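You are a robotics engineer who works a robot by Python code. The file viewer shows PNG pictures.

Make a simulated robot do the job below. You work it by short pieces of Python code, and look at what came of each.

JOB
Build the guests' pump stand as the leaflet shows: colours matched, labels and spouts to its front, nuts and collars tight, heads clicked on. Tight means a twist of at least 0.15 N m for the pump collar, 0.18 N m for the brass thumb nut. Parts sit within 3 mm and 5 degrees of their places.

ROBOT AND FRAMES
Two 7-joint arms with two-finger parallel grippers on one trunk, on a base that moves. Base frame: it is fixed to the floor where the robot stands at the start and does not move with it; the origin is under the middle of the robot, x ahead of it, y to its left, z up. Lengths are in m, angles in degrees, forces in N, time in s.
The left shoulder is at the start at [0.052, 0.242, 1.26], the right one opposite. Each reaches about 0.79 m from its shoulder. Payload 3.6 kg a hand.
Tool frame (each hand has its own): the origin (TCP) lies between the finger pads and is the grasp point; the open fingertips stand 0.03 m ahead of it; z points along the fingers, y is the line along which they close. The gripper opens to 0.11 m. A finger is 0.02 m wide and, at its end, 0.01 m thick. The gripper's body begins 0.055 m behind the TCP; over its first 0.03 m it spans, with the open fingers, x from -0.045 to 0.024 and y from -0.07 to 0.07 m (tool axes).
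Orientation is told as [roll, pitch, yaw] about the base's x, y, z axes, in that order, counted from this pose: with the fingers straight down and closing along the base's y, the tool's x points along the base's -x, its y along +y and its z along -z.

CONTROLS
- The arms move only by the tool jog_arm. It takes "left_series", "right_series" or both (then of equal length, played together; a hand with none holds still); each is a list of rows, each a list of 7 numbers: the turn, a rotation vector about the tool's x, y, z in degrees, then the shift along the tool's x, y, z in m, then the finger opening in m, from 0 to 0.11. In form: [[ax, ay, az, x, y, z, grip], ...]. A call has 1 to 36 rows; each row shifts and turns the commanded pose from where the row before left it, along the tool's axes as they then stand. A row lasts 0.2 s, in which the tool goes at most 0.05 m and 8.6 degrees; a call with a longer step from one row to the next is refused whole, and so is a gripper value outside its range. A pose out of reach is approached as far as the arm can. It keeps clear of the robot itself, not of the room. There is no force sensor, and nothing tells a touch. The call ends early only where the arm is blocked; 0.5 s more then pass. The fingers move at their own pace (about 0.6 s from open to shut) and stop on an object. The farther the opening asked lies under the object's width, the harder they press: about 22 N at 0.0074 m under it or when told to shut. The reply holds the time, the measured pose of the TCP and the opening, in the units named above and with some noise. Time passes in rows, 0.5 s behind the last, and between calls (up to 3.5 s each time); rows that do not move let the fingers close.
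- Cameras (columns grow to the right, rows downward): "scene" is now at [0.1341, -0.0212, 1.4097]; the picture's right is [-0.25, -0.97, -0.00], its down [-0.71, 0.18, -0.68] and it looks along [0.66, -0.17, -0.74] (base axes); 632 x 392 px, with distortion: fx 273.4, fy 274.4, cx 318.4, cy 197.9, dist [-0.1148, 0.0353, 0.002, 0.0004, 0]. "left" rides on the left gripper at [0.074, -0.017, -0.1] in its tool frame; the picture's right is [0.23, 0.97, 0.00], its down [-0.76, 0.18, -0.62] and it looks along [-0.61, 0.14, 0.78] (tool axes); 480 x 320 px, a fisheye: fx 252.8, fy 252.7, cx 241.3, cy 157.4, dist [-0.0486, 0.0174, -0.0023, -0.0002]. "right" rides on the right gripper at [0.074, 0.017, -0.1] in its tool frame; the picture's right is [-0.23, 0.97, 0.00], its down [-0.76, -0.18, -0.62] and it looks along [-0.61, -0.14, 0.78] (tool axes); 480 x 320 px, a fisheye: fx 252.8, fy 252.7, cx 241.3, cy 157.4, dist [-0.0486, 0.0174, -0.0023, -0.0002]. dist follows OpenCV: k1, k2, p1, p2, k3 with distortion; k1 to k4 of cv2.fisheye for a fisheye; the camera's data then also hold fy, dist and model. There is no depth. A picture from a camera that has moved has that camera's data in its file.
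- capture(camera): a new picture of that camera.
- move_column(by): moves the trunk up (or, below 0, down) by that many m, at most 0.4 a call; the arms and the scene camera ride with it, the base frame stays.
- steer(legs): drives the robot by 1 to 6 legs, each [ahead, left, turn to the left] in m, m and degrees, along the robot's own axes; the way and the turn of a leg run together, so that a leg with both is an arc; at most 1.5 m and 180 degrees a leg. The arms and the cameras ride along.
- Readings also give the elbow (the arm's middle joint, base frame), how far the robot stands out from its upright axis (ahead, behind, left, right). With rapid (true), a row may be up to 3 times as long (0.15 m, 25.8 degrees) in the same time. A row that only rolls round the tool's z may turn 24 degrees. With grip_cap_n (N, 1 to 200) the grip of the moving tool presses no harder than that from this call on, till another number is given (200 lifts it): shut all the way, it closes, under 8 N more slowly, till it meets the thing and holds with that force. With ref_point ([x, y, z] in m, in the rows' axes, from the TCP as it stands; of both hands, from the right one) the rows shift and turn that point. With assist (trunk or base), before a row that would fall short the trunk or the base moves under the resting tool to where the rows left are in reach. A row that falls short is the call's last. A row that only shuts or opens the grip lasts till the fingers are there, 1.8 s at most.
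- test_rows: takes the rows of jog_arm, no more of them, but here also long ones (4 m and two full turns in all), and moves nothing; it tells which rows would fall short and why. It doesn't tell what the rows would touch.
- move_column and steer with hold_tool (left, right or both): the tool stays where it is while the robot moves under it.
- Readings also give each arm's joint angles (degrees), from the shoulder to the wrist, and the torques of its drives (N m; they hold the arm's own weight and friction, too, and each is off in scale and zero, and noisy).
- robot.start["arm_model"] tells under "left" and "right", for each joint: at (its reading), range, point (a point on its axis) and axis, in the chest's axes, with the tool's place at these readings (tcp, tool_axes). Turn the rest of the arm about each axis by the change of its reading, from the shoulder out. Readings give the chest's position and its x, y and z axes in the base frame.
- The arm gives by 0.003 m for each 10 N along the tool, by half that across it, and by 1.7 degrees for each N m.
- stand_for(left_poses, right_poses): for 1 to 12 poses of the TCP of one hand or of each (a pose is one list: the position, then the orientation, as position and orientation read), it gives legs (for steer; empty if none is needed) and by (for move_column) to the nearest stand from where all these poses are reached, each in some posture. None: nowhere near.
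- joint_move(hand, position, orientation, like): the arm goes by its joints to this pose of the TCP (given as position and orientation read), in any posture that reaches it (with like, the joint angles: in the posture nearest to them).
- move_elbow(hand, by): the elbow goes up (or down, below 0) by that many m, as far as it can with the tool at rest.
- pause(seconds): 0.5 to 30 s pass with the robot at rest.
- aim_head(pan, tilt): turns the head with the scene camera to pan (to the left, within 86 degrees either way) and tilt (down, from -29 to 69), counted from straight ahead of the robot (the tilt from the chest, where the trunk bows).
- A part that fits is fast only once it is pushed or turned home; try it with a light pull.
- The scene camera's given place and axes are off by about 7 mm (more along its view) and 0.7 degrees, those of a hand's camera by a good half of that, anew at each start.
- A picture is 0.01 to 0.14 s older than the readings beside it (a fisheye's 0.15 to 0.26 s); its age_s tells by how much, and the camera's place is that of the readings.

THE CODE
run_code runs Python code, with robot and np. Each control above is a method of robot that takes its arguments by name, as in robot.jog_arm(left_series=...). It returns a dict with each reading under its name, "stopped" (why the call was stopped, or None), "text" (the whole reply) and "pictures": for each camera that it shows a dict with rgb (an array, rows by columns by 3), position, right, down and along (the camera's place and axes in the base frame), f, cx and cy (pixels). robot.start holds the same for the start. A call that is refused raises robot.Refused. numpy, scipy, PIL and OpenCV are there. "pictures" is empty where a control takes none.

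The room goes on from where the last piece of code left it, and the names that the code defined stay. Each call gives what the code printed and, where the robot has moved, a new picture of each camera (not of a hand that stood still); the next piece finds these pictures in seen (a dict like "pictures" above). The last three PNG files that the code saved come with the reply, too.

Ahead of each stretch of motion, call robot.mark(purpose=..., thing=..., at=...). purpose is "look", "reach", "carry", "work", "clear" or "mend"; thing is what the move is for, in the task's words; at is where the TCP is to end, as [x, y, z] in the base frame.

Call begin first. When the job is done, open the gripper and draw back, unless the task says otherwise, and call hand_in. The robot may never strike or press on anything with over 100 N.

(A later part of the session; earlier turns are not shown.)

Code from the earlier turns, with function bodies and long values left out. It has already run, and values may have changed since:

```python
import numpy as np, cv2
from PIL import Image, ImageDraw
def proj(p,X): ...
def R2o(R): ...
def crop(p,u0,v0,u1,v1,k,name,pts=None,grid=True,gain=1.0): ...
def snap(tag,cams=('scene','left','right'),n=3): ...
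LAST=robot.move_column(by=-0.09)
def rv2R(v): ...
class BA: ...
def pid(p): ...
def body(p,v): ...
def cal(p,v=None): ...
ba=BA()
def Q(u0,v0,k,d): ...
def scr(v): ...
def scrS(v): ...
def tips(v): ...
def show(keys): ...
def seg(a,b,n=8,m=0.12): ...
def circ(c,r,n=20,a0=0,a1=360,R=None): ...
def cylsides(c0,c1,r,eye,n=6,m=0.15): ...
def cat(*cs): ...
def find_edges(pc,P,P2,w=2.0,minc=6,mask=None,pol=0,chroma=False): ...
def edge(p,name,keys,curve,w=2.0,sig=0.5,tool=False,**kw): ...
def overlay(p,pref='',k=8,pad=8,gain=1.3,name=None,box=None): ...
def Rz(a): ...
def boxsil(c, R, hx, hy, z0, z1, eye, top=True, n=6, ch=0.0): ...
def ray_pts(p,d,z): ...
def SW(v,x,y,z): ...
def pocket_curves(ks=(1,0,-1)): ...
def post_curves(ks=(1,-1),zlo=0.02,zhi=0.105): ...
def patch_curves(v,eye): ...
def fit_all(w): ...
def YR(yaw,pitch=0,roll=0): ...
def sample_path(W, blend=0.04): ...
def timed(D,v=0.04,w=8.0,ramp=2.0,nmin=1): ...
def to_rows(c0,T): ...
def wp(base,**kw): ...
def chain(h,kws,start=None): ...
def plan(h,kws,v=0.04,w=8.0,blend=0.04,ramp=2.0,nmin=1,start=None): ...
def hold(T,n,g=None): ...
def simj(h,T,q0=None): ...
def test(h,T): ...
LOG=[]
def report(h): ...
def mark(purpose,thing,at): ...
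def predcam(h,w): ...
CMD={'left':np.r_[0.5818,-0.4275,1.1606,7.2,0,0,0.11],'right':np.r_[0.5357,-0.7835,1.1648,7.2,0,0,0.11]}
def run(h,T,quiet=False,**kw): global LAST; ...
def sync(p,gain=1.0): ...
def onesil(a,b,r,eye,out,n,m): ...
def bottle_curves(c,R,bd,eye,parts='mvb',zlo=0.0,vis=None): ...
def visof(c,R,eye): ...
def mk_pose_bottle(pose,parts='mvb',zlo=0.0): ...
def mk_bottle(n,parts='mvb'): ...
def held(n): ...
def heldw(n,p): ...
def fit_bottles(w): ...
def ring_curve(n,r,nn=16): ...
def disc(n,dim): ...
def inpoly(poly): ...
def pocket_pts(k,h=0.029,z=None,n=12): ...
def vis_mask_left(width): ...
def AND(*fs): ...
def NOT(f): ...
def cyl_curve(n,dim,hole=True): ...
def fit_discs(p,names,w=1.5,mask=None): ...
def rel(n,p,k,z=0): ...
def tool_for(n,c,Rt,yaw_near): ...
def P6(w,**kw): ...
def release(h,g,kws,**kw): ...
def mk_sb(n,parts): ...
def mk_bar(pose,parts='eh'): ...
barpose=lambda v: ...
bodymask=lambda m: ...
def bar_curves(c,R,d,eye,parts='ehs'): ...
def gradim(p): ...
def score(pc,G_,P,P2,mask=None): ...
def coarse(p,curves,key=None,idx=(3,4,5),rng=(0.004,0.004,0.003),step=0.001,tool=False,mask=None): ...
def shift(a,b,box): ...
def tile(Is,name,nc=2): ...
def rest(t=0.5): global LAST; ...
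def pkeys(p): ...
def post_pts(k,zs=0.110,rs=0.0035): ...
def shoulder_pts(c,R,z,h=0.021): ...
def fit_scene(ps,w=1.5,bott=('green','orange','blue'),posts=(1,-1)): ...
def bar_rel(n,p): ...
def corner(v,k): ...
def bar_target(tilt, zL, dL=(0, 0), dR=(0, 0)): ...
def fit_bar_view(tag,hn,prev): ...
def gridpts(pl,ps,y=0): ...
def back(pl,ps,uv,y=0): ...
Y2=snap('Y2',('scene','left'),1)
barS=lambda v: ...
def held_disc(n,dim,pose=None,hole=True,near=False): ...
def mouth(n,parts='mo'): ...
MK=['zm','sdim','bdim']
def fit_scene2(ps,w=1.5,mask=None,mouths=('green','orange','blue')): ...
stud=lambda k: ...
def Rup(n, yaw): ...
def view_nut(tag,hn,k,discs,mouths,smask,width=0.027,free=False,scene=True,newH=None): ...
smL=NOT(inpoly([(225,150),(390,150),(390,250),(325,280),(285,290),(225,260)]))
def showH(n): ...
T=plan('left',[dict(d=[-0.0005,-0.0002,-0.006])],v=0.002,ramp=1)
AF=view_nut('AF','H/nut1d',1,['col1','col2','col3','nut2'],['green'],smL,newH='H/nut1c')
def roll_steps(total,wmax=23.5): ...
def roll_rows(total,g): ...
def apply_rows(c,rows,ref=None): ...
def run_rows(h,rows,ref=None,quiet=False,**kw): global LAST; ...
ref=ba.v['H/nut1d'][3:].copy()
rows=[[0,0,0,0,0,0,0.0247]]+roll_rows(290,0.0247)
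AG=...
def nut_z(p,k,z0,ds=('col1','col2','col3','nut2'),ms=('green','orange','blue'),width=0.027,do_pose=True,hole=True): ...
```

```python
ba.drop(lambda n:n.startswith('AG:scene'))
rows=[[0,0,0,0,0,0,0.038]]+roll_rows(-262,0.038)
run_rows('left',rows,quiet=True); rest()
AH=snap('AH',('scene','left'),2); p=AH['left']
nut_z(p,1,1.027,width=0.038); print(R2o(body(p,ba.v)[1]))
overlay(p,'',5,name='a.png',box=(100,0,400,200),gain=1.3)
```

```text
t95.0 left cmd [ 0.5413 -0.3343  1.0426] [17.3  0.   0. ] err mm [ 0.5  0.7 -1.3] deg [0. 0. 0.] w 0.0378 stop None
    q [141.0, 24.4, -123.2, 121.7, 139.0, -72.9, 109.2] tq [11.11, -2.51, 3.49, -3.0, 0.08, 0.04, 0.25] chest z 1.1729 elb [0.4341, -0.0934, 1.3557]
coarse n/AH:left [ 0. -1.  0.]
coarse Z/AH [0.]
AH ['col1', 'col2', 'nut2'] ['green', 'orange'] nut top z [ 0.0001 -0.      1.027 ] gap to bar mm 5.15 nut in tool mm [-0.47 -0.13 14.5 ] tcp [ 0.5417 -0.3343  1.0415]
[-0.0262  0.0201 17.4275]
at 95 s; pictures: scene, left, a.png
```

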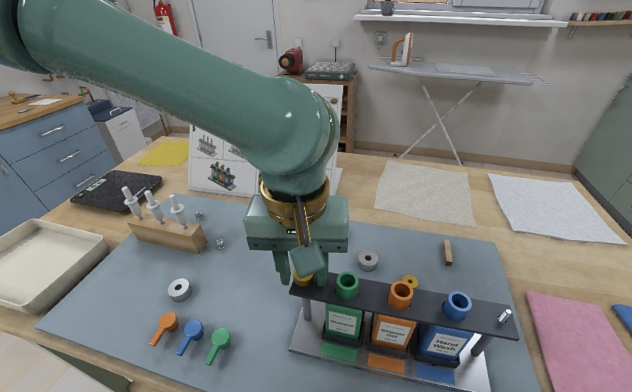

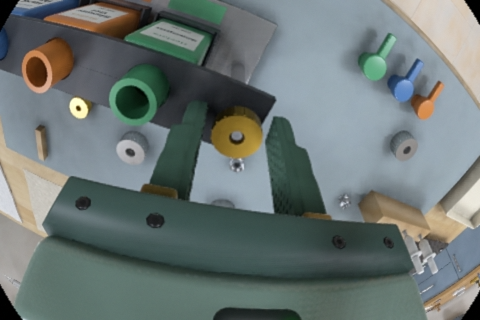

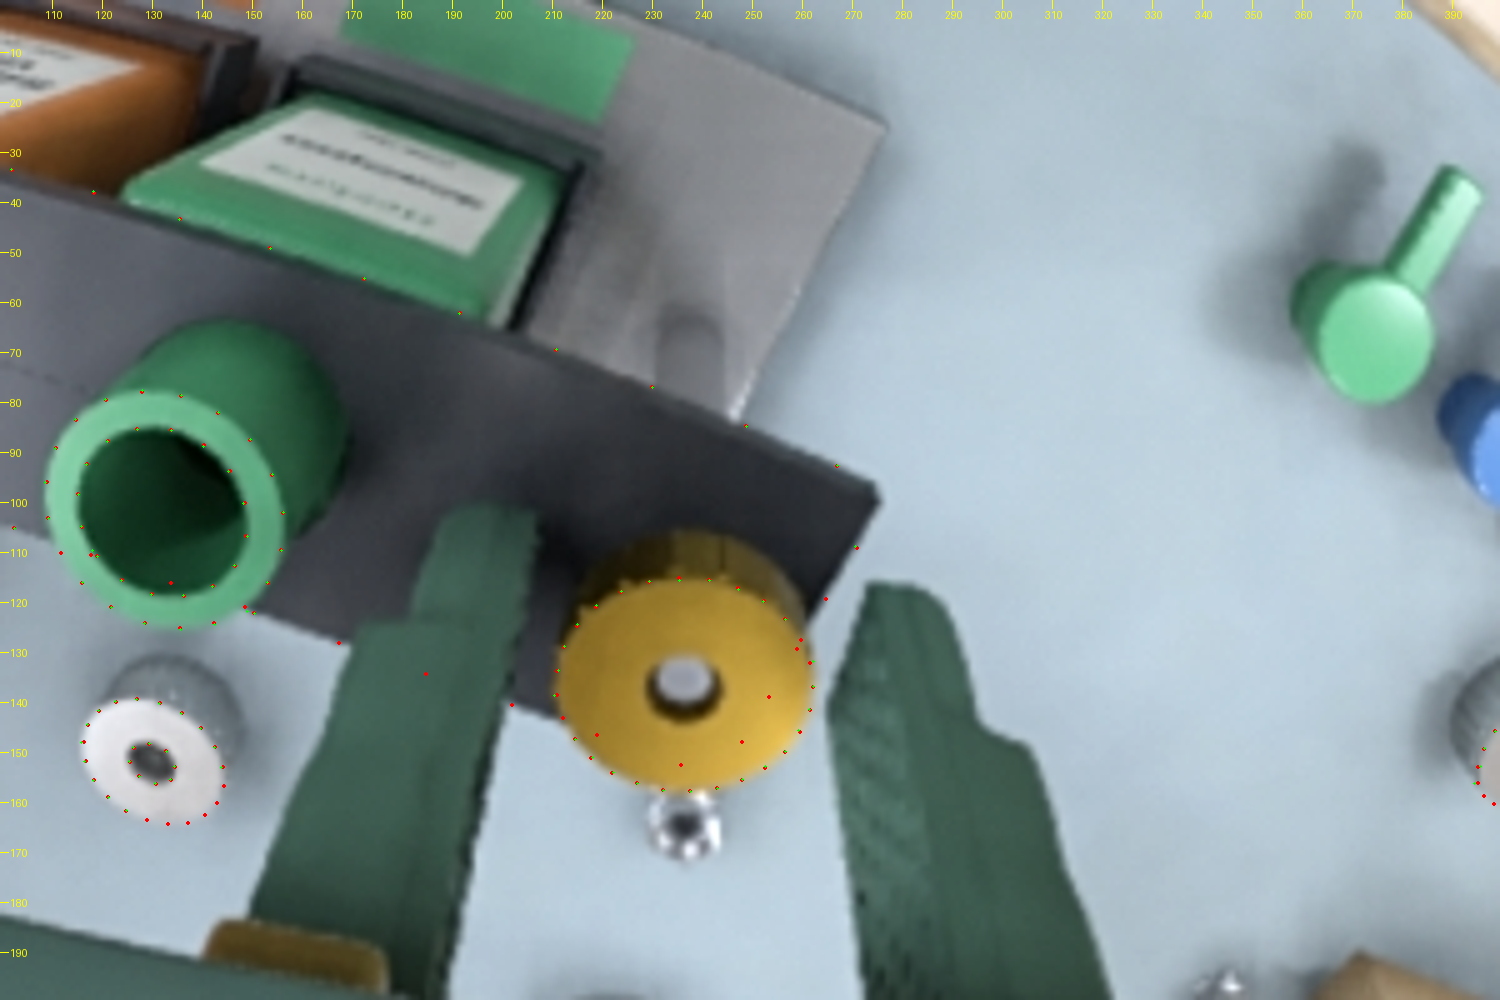

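```python
def stroke(yaw0,ang,gopen,gclose,shift=(0,0,0),ref=None,first_open=True,extra_hold=0):
    c=CMD['left']; sh=YR(*c[3:6]).T@np.array(shift,float); rows=[]
    if first_open: rows.append([0,0,0,0,0,0,gopen])
    if np.linalg.norm(sh)>0: rows.append([0,0,0,*map(float,sh),gopen])
    if abs(yaw0-c[3])>1: rows+=roll_rows(c[3]-yaw0,gopen)
    rows.append([0,0,0,0,0,0,gclose]); rows+=roll_rows(ang,gclose); rows+=[[0,0,0,0,0,0,gclose]]*extra_hold
    run_rows('left',rows,ref)
stroke(68,275,0.037,0.0247,shift=(0.0004,0,0),first_open=False)
AI=snap('AI',('left',),1); z1=nut_z(AI['left'],1,1.026)
```

```text
t99.8 left cmd [ 0.5417 -0.3343  1.0426] [-207.    0.    0.] err mm [ 0.8 -0.   0.4] deg [-0.1 -0.3 -0.3] w 0.0268 stop None
    q [97.3, 31.1, -75.2, 121.7, 141.6, -128.3, -77.4] tq [11.02, -2.9, 3.49, -0.43, 0.4, -0.19, 0.21] chest z 1.1715 elb [0.4848, -0.0547, 1.1633]
coarse n/AI:left [ 2. -1. -2.]
coarse Z/AI [-3.]
AI ['col1'] ['green', 'orange'] nut top z [0.0002 0.0001 1.0225] gap to bar mm 0.61 nut in tool mm [-2.4   0.47 18.26] tcp [ 0.5446 -0.3348  1.0408]
at 100 s; pictures: scene, left
```

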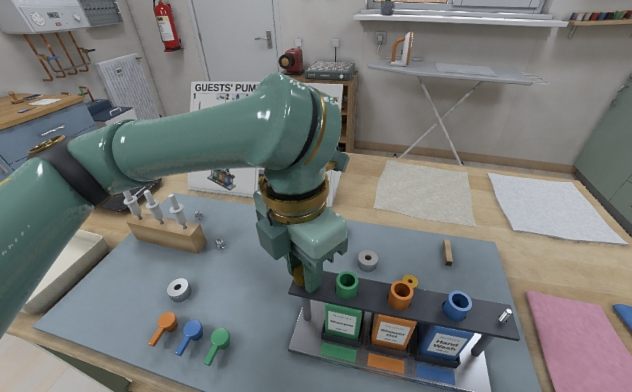

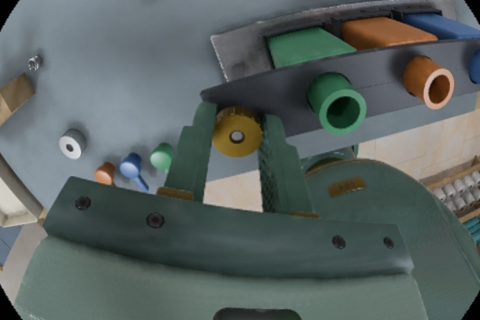

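```python
def nut_z2(p,k,z0,width=0.027):
    pkeys(p); key='n/'+pid(p); ba.v[key][:]=0; ba.sg[key][2]=0.05; ba.sg[key][3:]=0.001
    vm=vis_mask_left(width)
    coarse(p,[mouth(m) for m in('green','orange','blue')]+[mk_bar(barS,'e')],idx=(2,),rng=(0.1,),step=0.002,mask=vm)
    return nut_z(p,k,z0,width=width)
nut_z2(AI['left'],1,1.026)
tile([crop(x['left'],215,112,260,157,14,None) for x in(AF,AH,AI)],'a.png',3)
```

```text
coarse n/AI:left [48.]
coarse n/AI:left [1. 0. 1.]
coarse Z/AI [0.5]
AI ['col1'] ['green', 'orange'] nut top z [-0.0001  0.0002  1.0257] gap to bar mm 3.85 nut in tool mm [-1.32  0.21 16.65] tcp [ 0.5432 -0.3344  1.0424]
at 100 s; pictures: a.png
```

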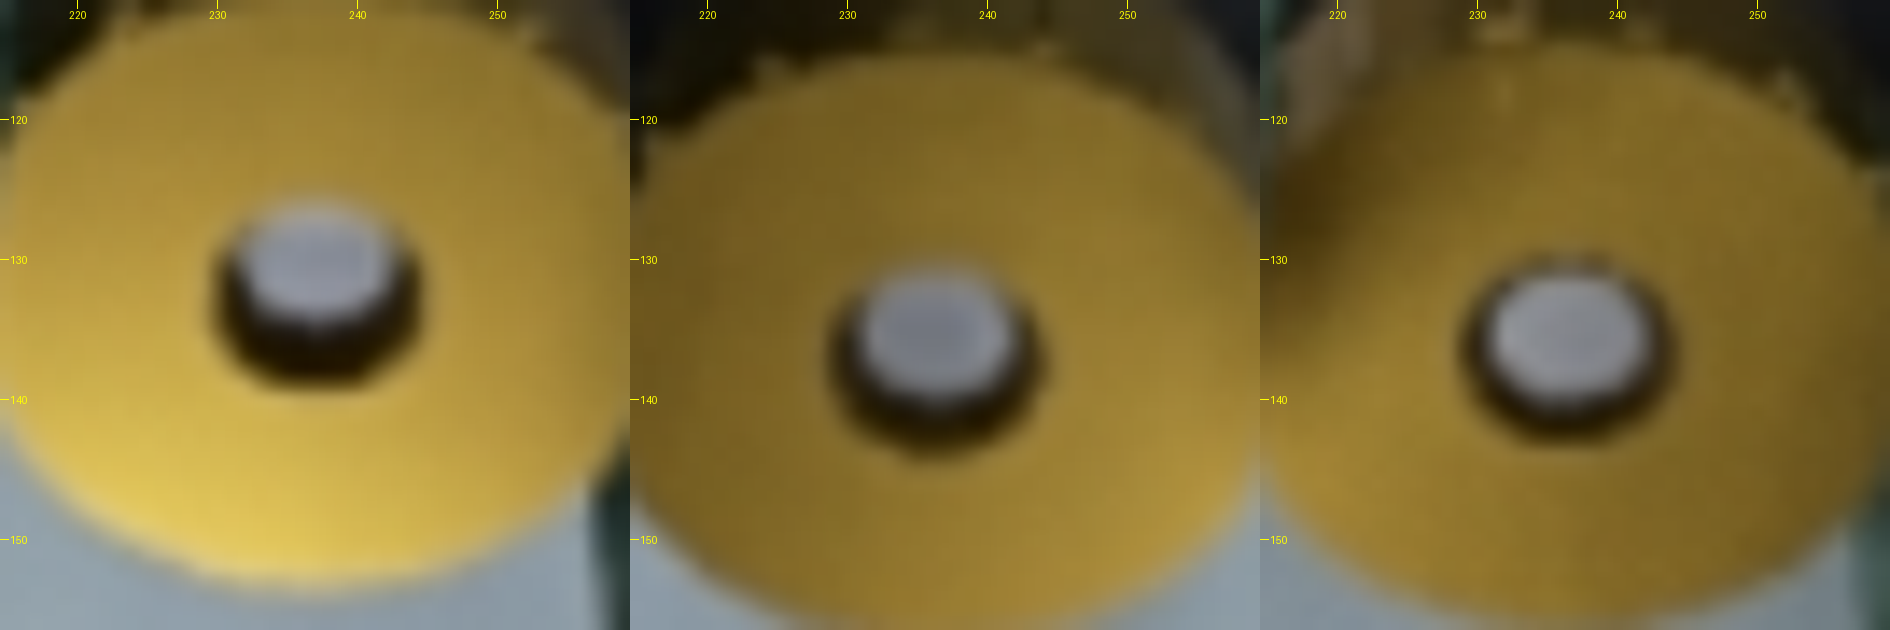

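```python
for tag,z0 in(('AJ',1.0243),('AK',1.0229)):
    stroke(66,345,0.037,0.0247,extra_hold=1)
    X=snap(tag,('left',),1); nut_z2(X['left'],1,z0); globals()[tag]=X
    if abs(LAST['left_joint torques'][6]-0.26)>0.12: break
tile([crop(x['left'],215,112,260,157,14,None) for x in(AI,AJ,X)],'a.png',3)
```

```text
t107.2 left cmd [ 0.5417 -0.3343  1.0426] [-279.    0.    0.] err mm [ 0.3  0.2 -0.4] deg [-0.3 -0.4 -0.5] w 0.0269 stop None
    q [90.8, 29.5, -68.2, 122.0, 146.0, -139.1, -141.7] tq [11.39, -2.61, 3.79, 0.07, 0.23, -0.08, 0.25] chest z 1.1734 elb [0.4862, -0.0642, 1.1391]
coarse n/AJ:left [82.]
coarse n/AJ:left [0. 0. 0.]
coarse Z/AJ [1.]
AJ ['col3'] ['green'] nut top z [0.0001 0.0002 1.0242] gap to bar mm 2.34 nut in tool mm [-0.43  0.11 18.05] tcp [ 0.5421 -0.3344  1.0423]
t115.2 left cmd [ 0.5417 -0.3343  1.0426] [-279.    0.    0.] err mm [ 0.1 -0.2 -0.3] deg [-0.3 -0.1 -0.3] w 0.0271 stop None
    q [91.2, 29.5, -68.4, 122.0, 146.1, -138.6, -141.8] tq [11.63, -2.27, 3.8, -0.73, -0.14, -0.5, 0.21] chest z 1.1719 elb [0.4862, -0.0642, 1.1391]
coarse n/AK:left [92.]
coarse n/AK:left [ 0. -1. -1.]
coarse Z/AK [0.]
AK ['col3'] ['green'] nut top z [-0.      0.0001  1.0228] gap to bar mm 0.93 nut in tool mm [-0.78  0.1  19.07] tcp [ 0.5421 -0.3348  1.0419]
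at 115 s; pictures: scene, left, a.png
```

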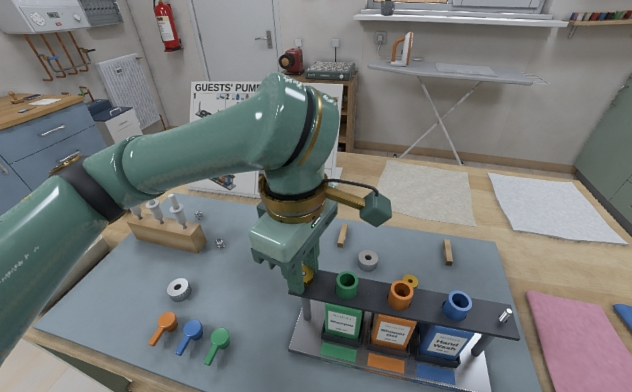

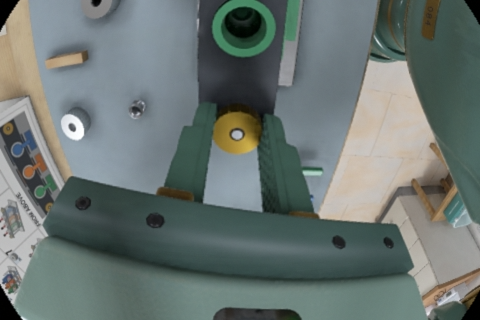

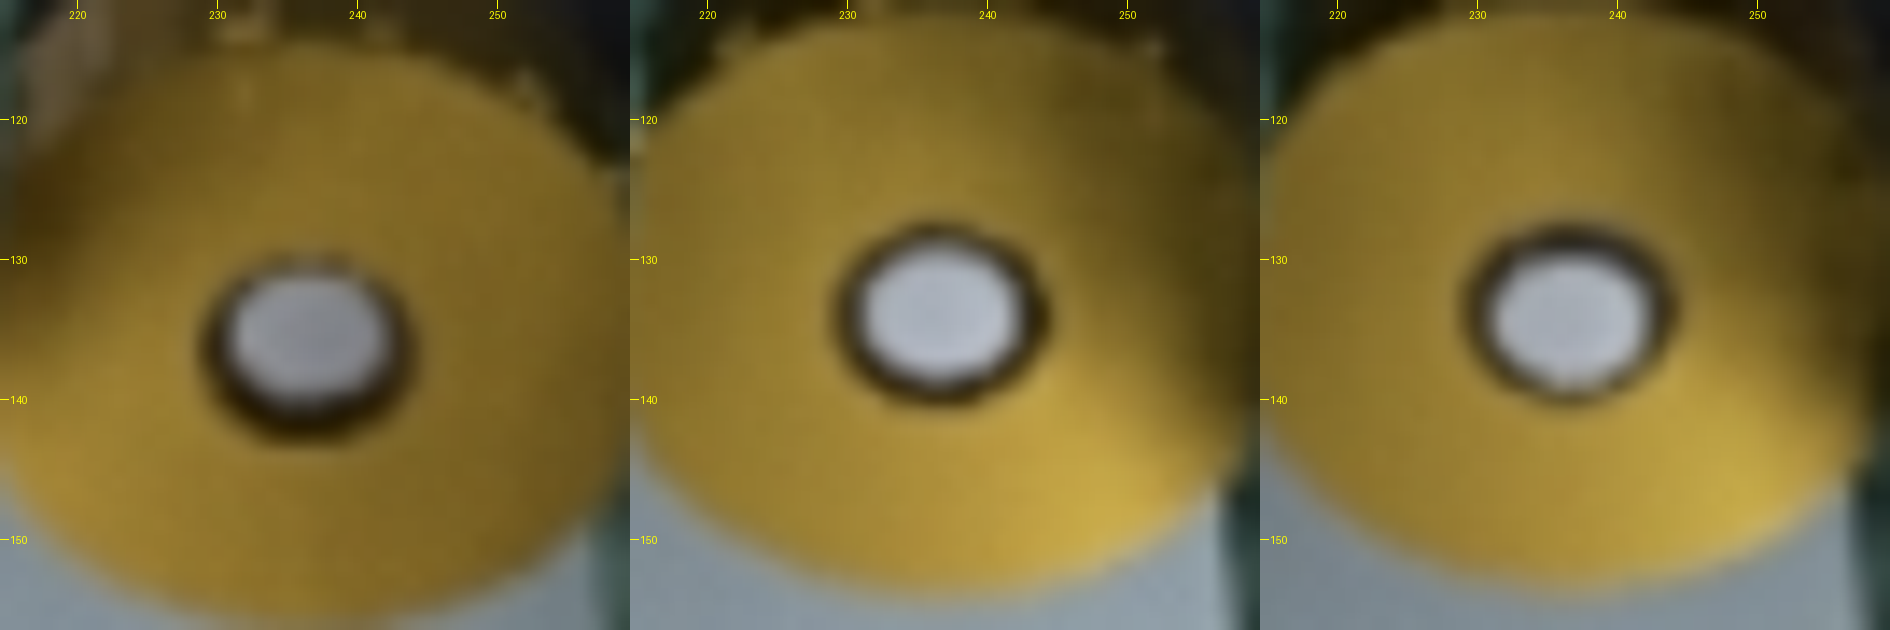

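```python
TQ0=np.mean([l[6][6] for l in LOG if l[0]=='left']); print('idle',TQ0,np.std([l[6][6] for l in LOG if l[0]=='left']))
stroke(66,200,0.037,0.0247,extra_hold=1)
AL=snap('AL',('left',),1); nut_z2(AL['left'],1,1.022)
tile([crop(x['left'],205,95,270,160,14,None,gain=1.4) for x in(AK,AL)],'a.png',2)
```

```text
idle 0.24951219512195122 0.053004887925189766
t122.1 left cmd [ 0.5417 -0.3343  1.0426] [-134.    0.    0.] err mm [ 0.8  1.7 -1.1] deg [ 0.  -0.3 -0.4] w 0.0271 stop None
    q [110.4, 32.7, -89.6, 121.8, 136.7, -110.2, -16.7] tq [10.98, -3.77, 3.68, -1.24, 0.05, -0.03, 0.21] chest z 1.1721 elb [0.4707, -0.0509, 1.2248]
coarse n/AL:left [50.]
coarse n/AL:left [ 0. -2. -1.]
coarse Z/AL [2.]
AL ['col2', 'nut2'] [] nut top z [ 0.0002 -0.      1.0218] gap to bar mm -0.04 nut in tool mm [-1.59  0.12 19.28] tcp [ 0.5432 -0.333   1.0411]
at 122 s; pictures: scene, left, a.png
```

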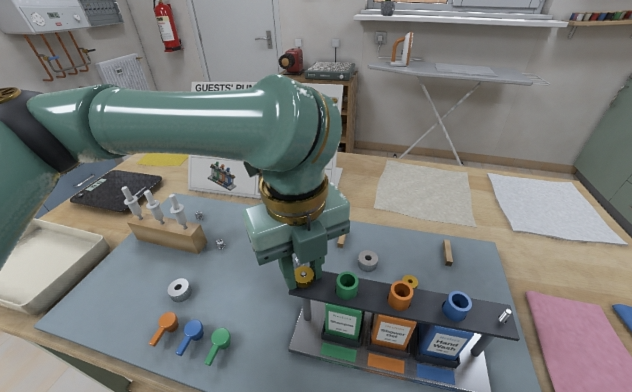

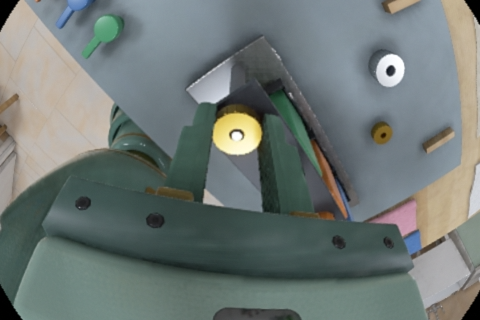

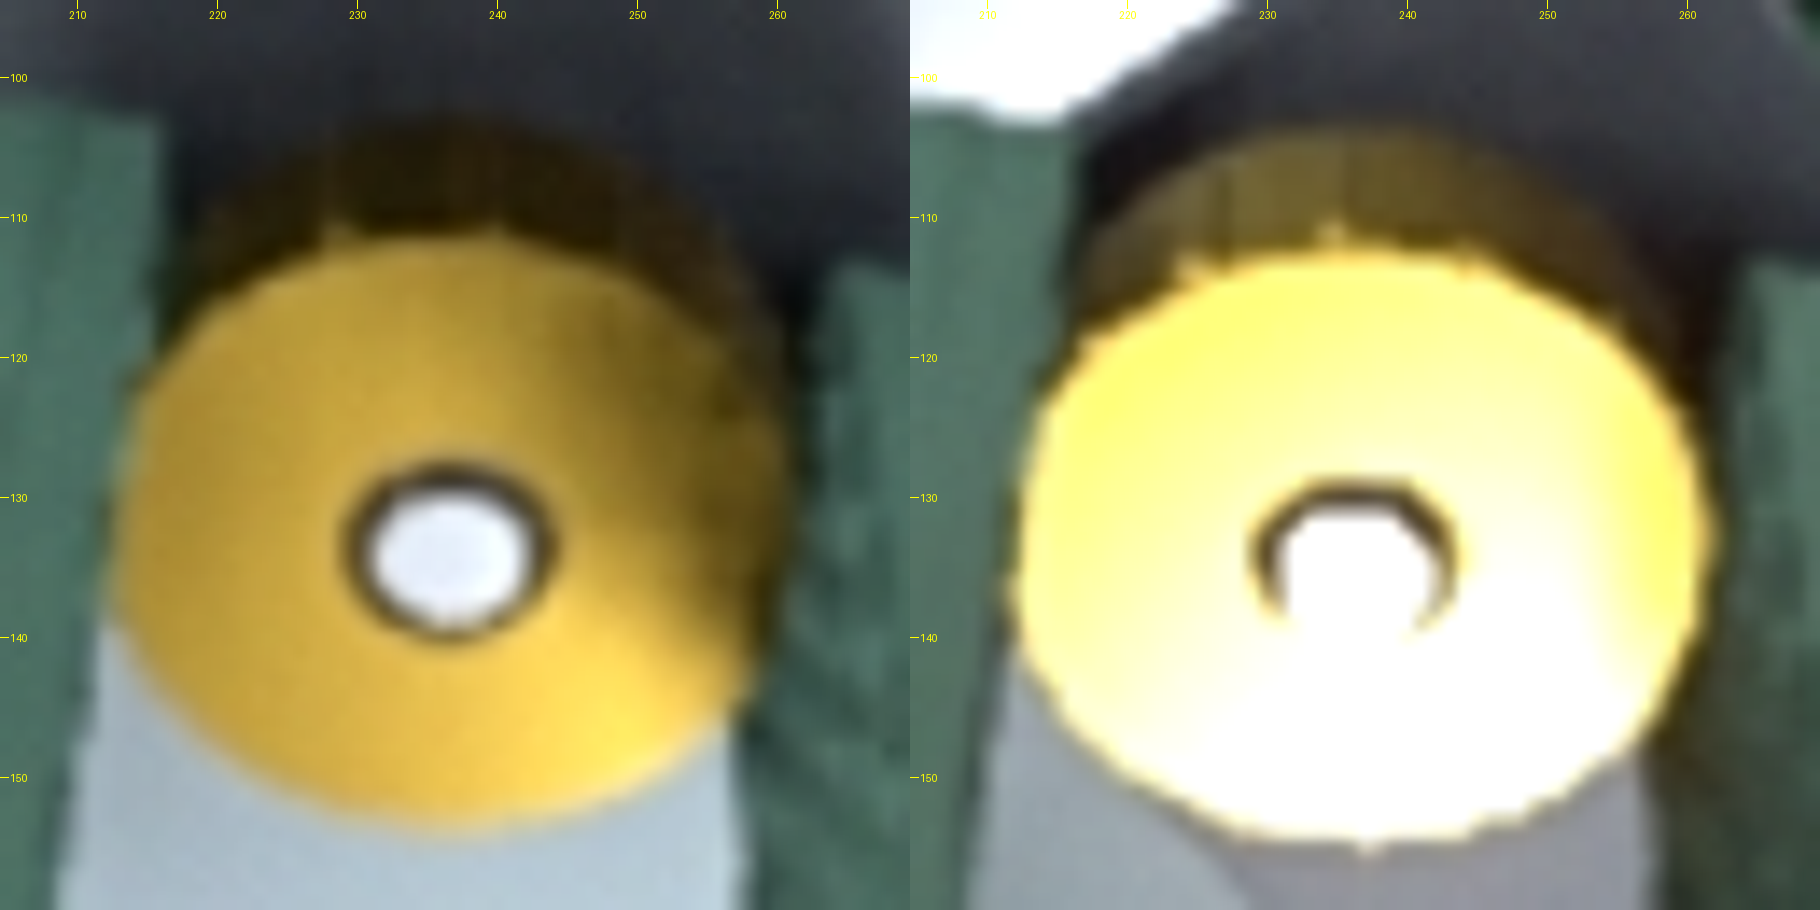

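```python
def more(ang,g,tag,box=(205,95,270,160),gain=1.4,prev=None):
    rows=([[0,0,0,0,0,0,g]] if abs(g-CMD['left'][6])>1e-6 else [])+[[0,0,float(a),0,0,0,g] for a in roll_steps(ang)]
    run_rows('left',rows); rest()
    X=snap(tag,('left',),3)
    if prev is not None: tile([crop(x['left'],*box,14,None,gain=gain) for x in(prev,X)],'a.png',2)
    return X
AM_=more(45,0.0247,'AM',prev=AL); nut_z2(AM_['left'],1,1.022)
```

```text
t123.0 left cmd [ 0.5417 -0.3343  1.0426] [-179.    0.    0.] err mm [ 1.1  0.8 -0.4] deg [ 0.1 -0.1 -0.3] w 0.0271 stop None
    q [101.3, 32.0, -80.3, 121.5, 139.1, -121.6, -54.3] tq [11.28, -2.99, 3.63, -0.15, 0.37, -0.2, 0.27] chest z 1.1742 elb [0.4791, -0.0541, 1.1896]
t123.5 left cmd [ 0.5417 -0.3343  1.0426] [-179.    0.    0.] err mm [ 1.1  0.8 -0.4] deg [ 0.  -0.1 -0.3] w 0.027 stop None
    q [101.3, 32.0, -80.2, 121.5, 139.1, -121.6, -54.3] tq [11.5, -2.48, 3.24, -0.49, 0.43, -0.16, 0.23] chest z 1.1741 elb [0.4816, -0.0555, 1.1863]
coarse n/AM:left [4.]
coarse n/AM:left [0. 0. 0.]
coarse Z/AM [1.5]
AM ['col1', 'nut2'] ['green', 'orange', 'blue'] nut top z [-0.      0.      1.0226] gap to bar mm 0.73 nut in tool mm [-1.64  0.09 19.9 ] tcp [ 0.5437 -0.3342  1.0425]
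at 123 s; pictures: scene, left, a.png
```

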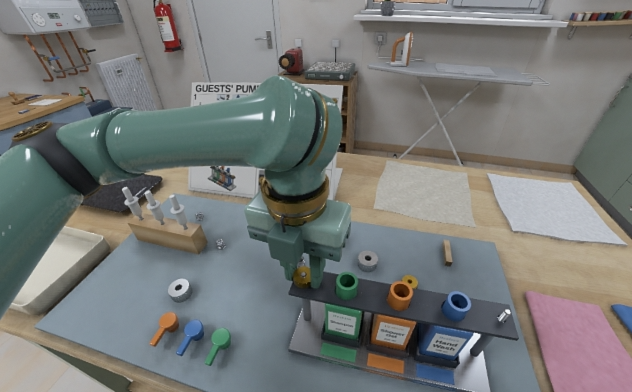

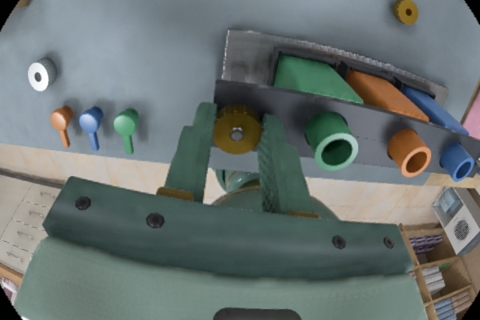

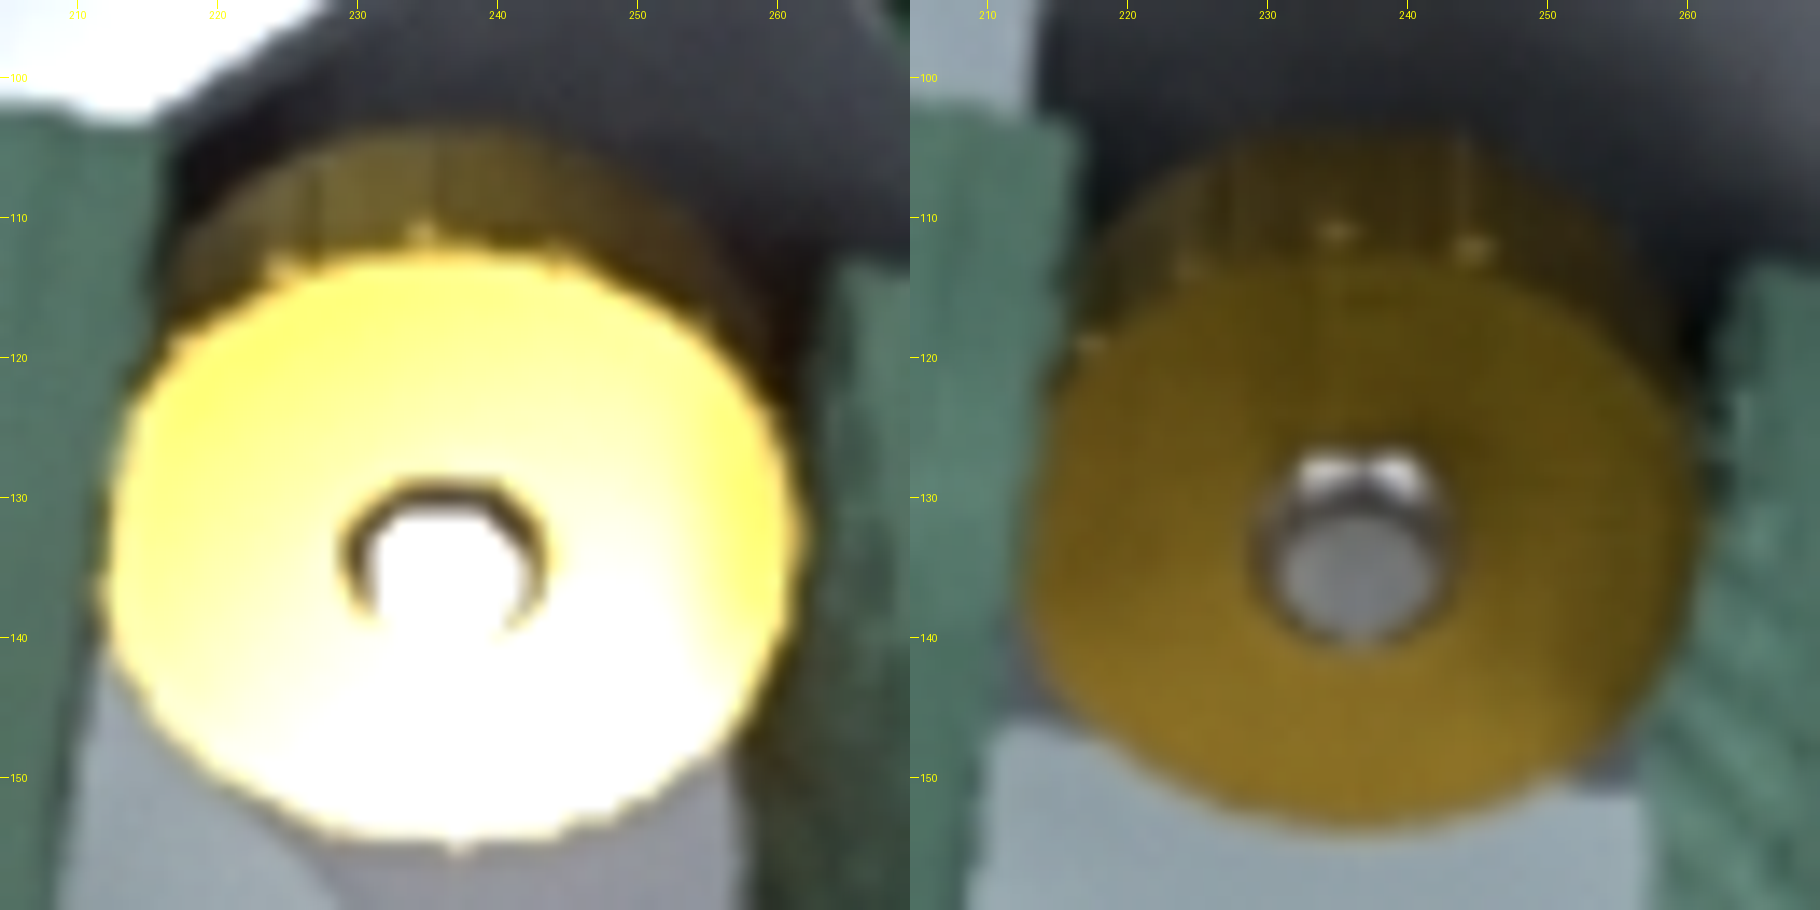

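```python
AN=more(56,0.0247,'AN',prev=AM_); nut_z2(AN['left'],1,1.022)
```

```text
t124.7 left cmd [ 0.5417 -0.3343  1.0426] [-235.    0.    0.] err mm [ 0.9  0.3 -0.3] deg [-0.2 -0.3 -0.3] w 0.0271 stop None
    q [93.0, 30.1, -70.5, 121.8, 144.3, -135.2, -100.6] tq [12.26, -0.76, 3.18, -0.44, 0.11, -0.51, 0.21] chest z 1.1708 elb [0.4873, -0.0618, 1.1453]
t125.2 left cmd [ 0.5417 -0.3343  1.0426] [-235.    0.    0.] err mm [ 0.9  0.3 -0.3] deg [-0.4 -0.3 -0.4] w 0.027 stop None
    q [93.0, 30.1, -70.5, 121.8, 144.3, -135.2, -100.6] tq [11.86, -1.11, 3.4, -0.43, -0.02, -0.56, 0.26] chest z 1.1708 elb [0.4852, -0.0597, 1.1463]
coarse n/AN:left [4.]
coarse n/AN:left [ 1. -1.  1.]
coarse Z/AN [0.5]
AN ['col3'] ['green'] nut top z [ 0.     -0.0001  1.0228] gap to bar mm 0.91 nut in tool mm [-1.01  0.11 19.28] tcp [ 0.5427 -0.335   1.0421]
at 125 s; pictures: scene, left, a.png
```

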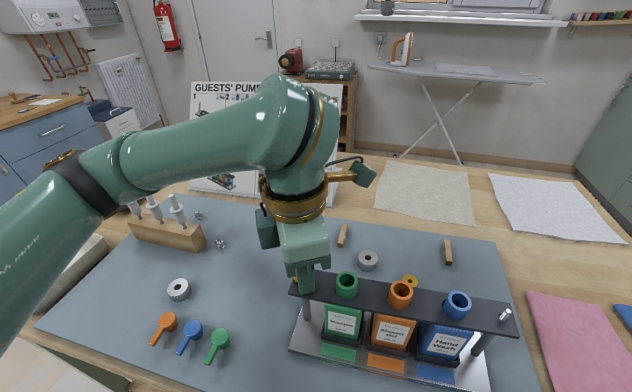

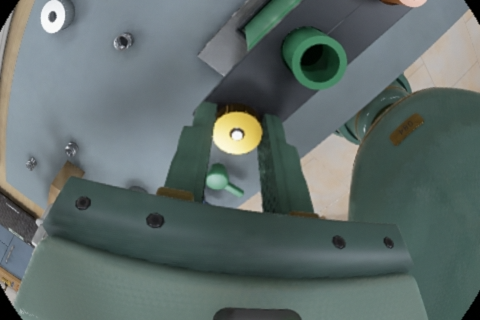

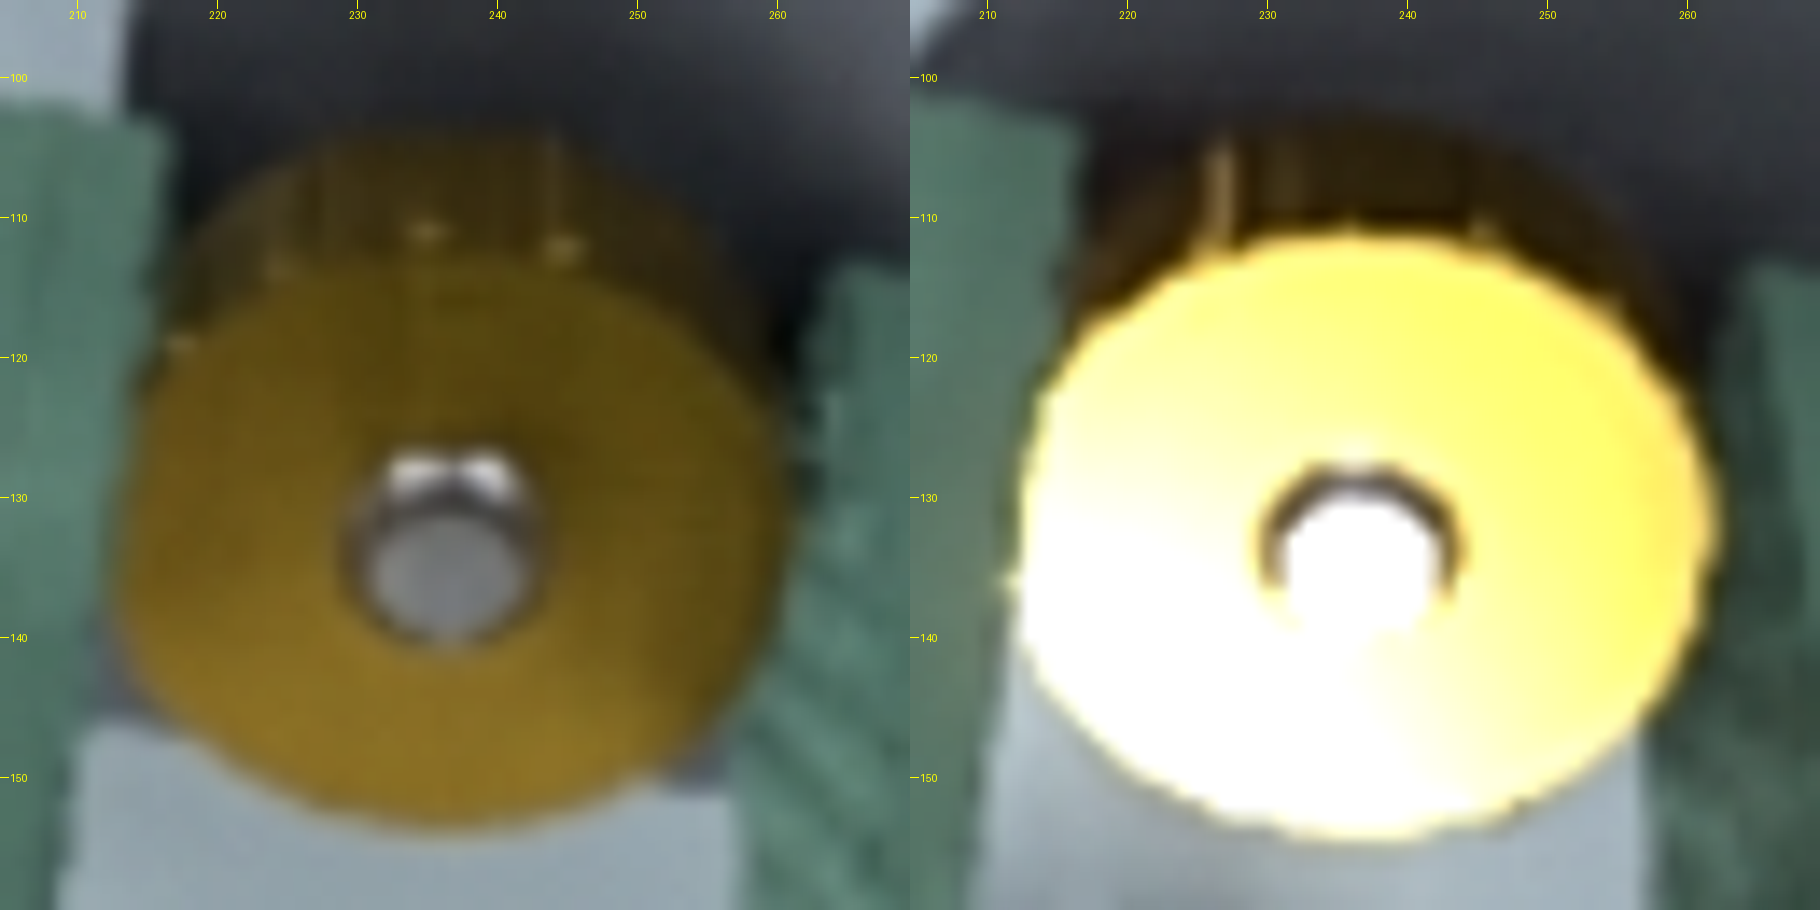

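```python
AO=more(56,0.0247,'AO',prev=AN); nut_z2(AO['left'],1,1.022)
```

```text
t126.3 left cmd [ 0.5417 -0.3343  1.0426] [-291.    0.    0.] err mm [-0.4  1.3 -0.8] deg [-0.2 -0.2  0. ] w 0.0275 stop None
    q [90.4, 29.3, -67.5, 122.0, 147.0, -140.5, -152.2] tq [11.65, -4.14, 4.23, 0.06, 0.51, 0.38, 0.15] chest z 1.1717 elb [0.4868, -0.0651, 1.1339]
t126.8 left cmd [ 0.5417 -0.3343  1.0426] [-291.    0.    0.] err mm [-0.4  1.3 -0.8] deg [-0.2 -0.2 -0.1] w 0.0273 stop None
    q [90.4, 29.3, -67.5, 122.0, 147.0, -140.5, -152.3] tq [11.8, -3.61, 3.94, 0.18, 0.49, 0.48, 0.22] chest z 1.1717 elb [0.4868, -0.0651, 1.1339]
coarse n/AO:left [18.]
coarse n/AO:left [ 0. -2.  1.]
coarse Z/AO [-0.5]
AO ['col2', 'col3'] ['green'] nut top z [ 0.0002 -0.      1.022 ] gap to bar mm 0.09 nut in tool mm [ 0.99  0.1  19.5 ] tcp [ 0.5427 -0.3333  1.0415]
at 127 s; pictures: scene, left, a.png
```

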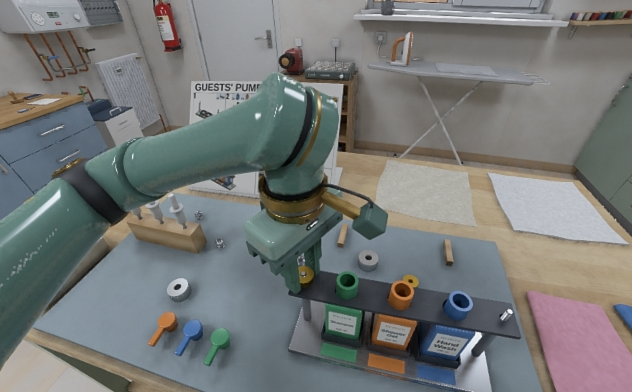

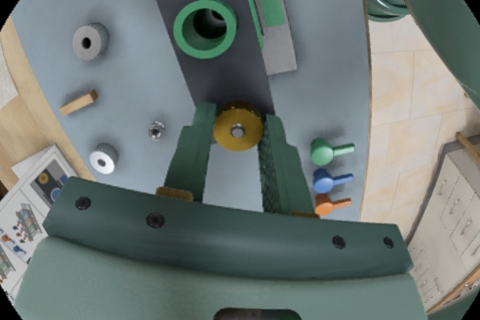

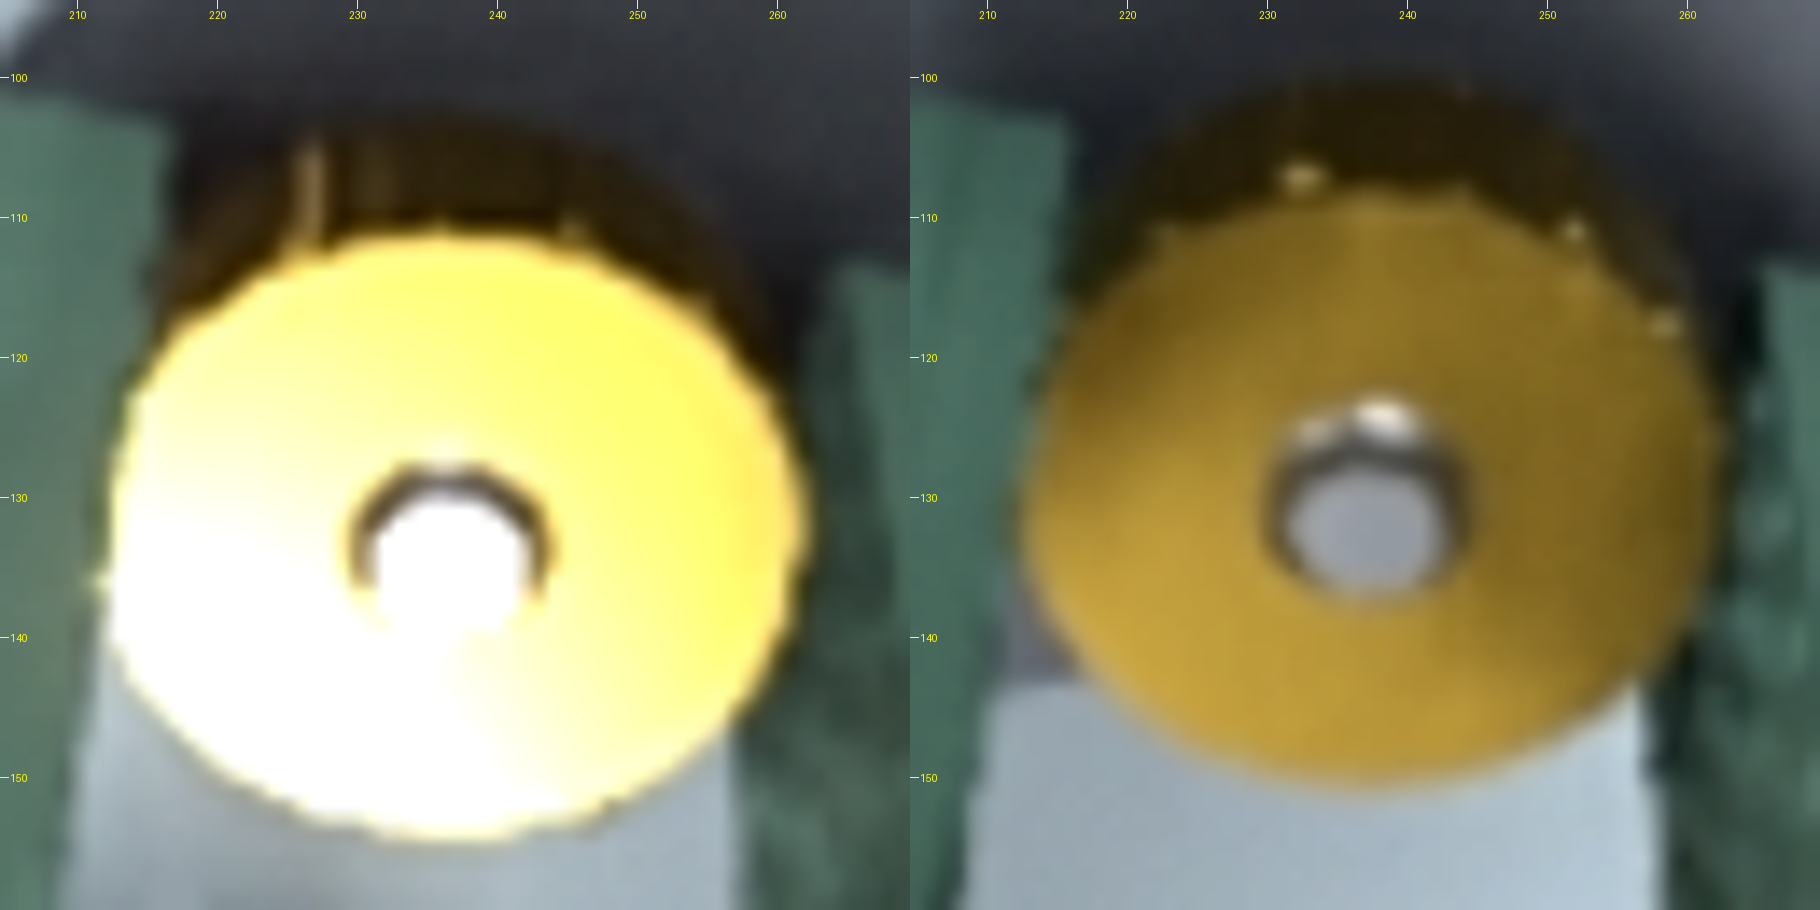

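```python
c=CMD['left']; sh=YR(*c[3:6]).T@np.array([-0.0008,0,-0.001])
rows=[[0,0,0,0,0,0,0.037],[0,0,0,*map(float,sh),0.037]]+roll_rows(-112,0.037)
run_rows('left',rows,quiet=True); rest()
AP=snap('AP',('scene','left'),3); nut_z2(AP['left'],1,1.022,width=0.037)
def unwrap(p,k,z,r0,r1,name=None,zs=None):
    # the nut's rim unrolled against the world's angle
    pc=cal(p); c=SW(ba.v,0,k*0.1297,0)[:2]+ba.v['Z/'+p['tag']][:2]; z=ba.v['Z/'+p['tag']][2]
    a=np.radians(np.arange(0,360,0.25)); r=np.linspace(r0,r1,60)
    P=np.stack([c[0]+r[:,None]*np.cos(a),c[1]+r[:,None]*np.sin(a),z+0*r[:,None]*a],-1)
    uv=proj(pc,P.reshape(-1,3)).reshape(60,-1,2).astype(np.float32)
    im=cv2.remap(p['rgb'],uv[...,0],uv[...,1],cv2.INTER_CUBIC).astype(float); im=np.clip(255*(im/255)**0.6,0,255).astype(np.uint8)
    I=Image.fromarray(im); D_=ImageDraw.Draw(I)
    for d in range(0,360,10): D_.line([d*4,0,d*4,5],fill=(255,0,0)); D_.text((d*4+1,5),str(d),fill=(255,0,0))
    D_.text((2,45),p['tag'],fill=(0,0,255)); return I
tile([unwrap(x['left'],1,0,0.0115,0.0165) for x in(AK,AL,AM_,AN,AO,AP)],'a.png',1)
```

```text
t129.6 left cmd [ 0.5409 -0.3343  1.0416] [-179.    0.    0.] err mm [ 0.8  1.2 -0.9] deg [-0.2 -0.  -0.2] w 0.0374 stop None
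    q [109.4, 32.7, -89.3, 121.8, 136.3, -110.3, -61.3] tq [11.86, -3.0, 4.75, -1.49, 0.04, 0.0, 0.24] chest z 1.1743 elb [0.4715, -0.0531, 1.2162]
coarse n/AP:left [6.]
coarse n/AP:left [ 0. -1.  0.]
coarse Z/AP [1.5]
AP ['col1', 'nut2'] ['green', 'orange', 'blue'] nut top z [ 0.     -0.0001  1.0225] gap to bar mm 0.64 nut in tool mm [-0.22  0.02 17.73] tcp [ 0.5424 -0.3343  1.0402]
at 130 s; pictures: scene, left, a.png
```

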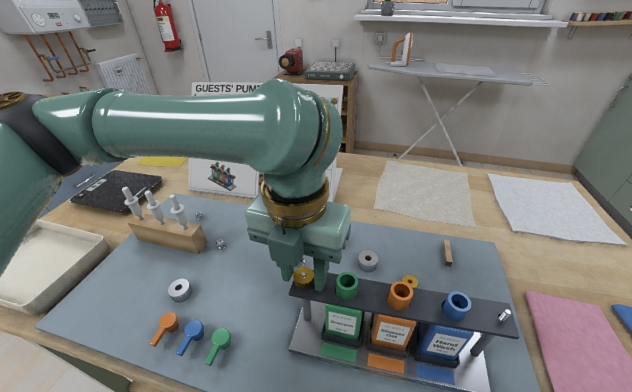

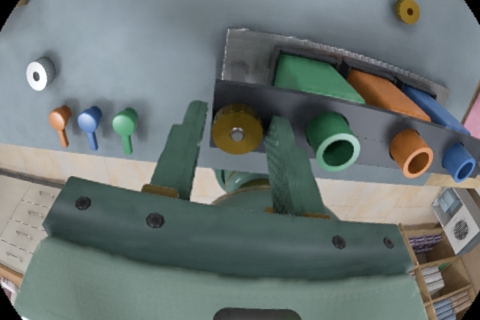

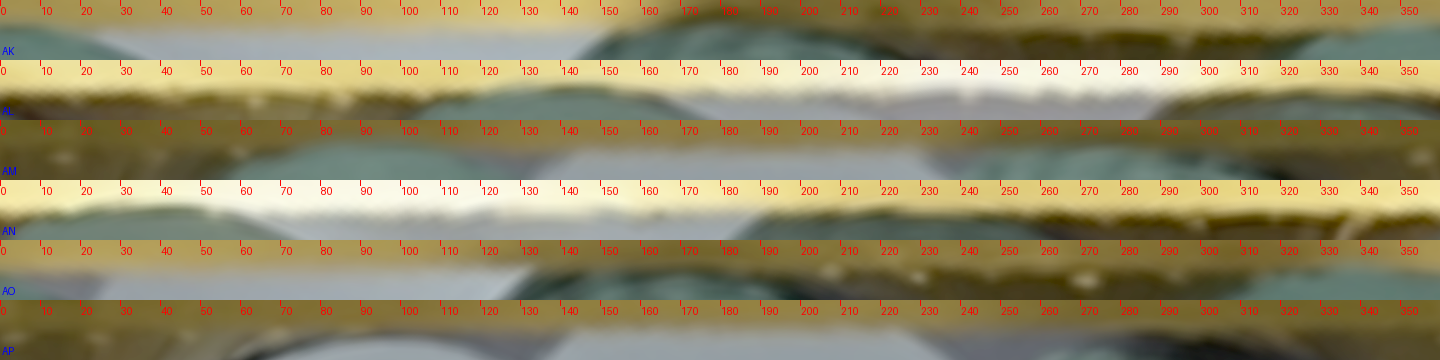

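```python
def twist(ang,g,tag,n=None,prev=None,box=(205,95,270,160),gain=1.4,k=None):
    n=n or int(np.ceil(ang/12))
    rows=([[0,0,0,0,0,0,g]] if abs(g-CMD['left'][6])>1e-6 else [])+[[0,0,ang/n,0,0,0,g]]*n
    run_rows('left',rows); rest()
    X=snap(tag,('scene','left'),3)
    if prev is not None: tile([crop(x['left'],*box,14,None,gain=gain) for x in(prev,X)],'a.png',2)
    return X
AQ=twist(34,0.020,'AQ',prev=AP,gain=2); nut_z2(AQ['left'],1,1.022)
def stand_moved(ps):
    ref_=Y2['scene']; print('scene shift px: base right',shift(ref_['rgb'],ps['rgb'],(400,350,490,390)),'base left',shift(ref_['rgb'],ps['rgb'],(285,335,365,372)),'mat ref',shift(ref_['rgb'],ps['rgb'],(140,300,240,370)))
stand_moved(AQ['scene'])
```

```text
t131.5 left cmd [ 0.5409 -0.3343  1.0416] [-213.    0.    0.] err mm [ 0.2  0.2 -1.5] deg [ 0.2  0.3 -0. ] w 0.0267 stop None
    q [103.7, 32.2, -83.0, 121.7, 138.3, -118.2, -90.1] tq [13.74, -4.35, 5.19, -0.73, 0.13, 0.15, 0.11] chest z 1.1743 elb [0.4777, -0.0527, 1.1978]
t132.0 left cmd [ 0.5409 -0.3343  1.0416] [-213.    0.    0.] err mm [ 0.2  0.2 -1.5] deg [ 0.2  0.3 -0. ] w 0.0267 stop None
    q [103.7, 32.2, -83.0, 121.7, 138.3, -118.2, -90.1] tq [13.02, -3.82, 5.21, -0.71, 0.21, 0.27, 0.17] chest z 1.1743 elb [0.4777, -0.0527, 1.1978]
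coarse n/AQ:left [2.]
coarse n/AQ:left [1. 0. 1.]
coarse Z/AQ [0.5]
AQ ['col1'] ['green', 'orange'] nut top z [-0.0001 -0.0001  1.0223] gap to bar mm 0.42 nut in tool mm [ 0.47  0.   18.31] tcp [ 0.5417 -0.3341  1.0406]
scene shift px: base right [-1.08  0.02] base left [-0.05 -0.17] mat ref [1.72 0.29]
at 132 s; pictures: scene, left, a.png
```

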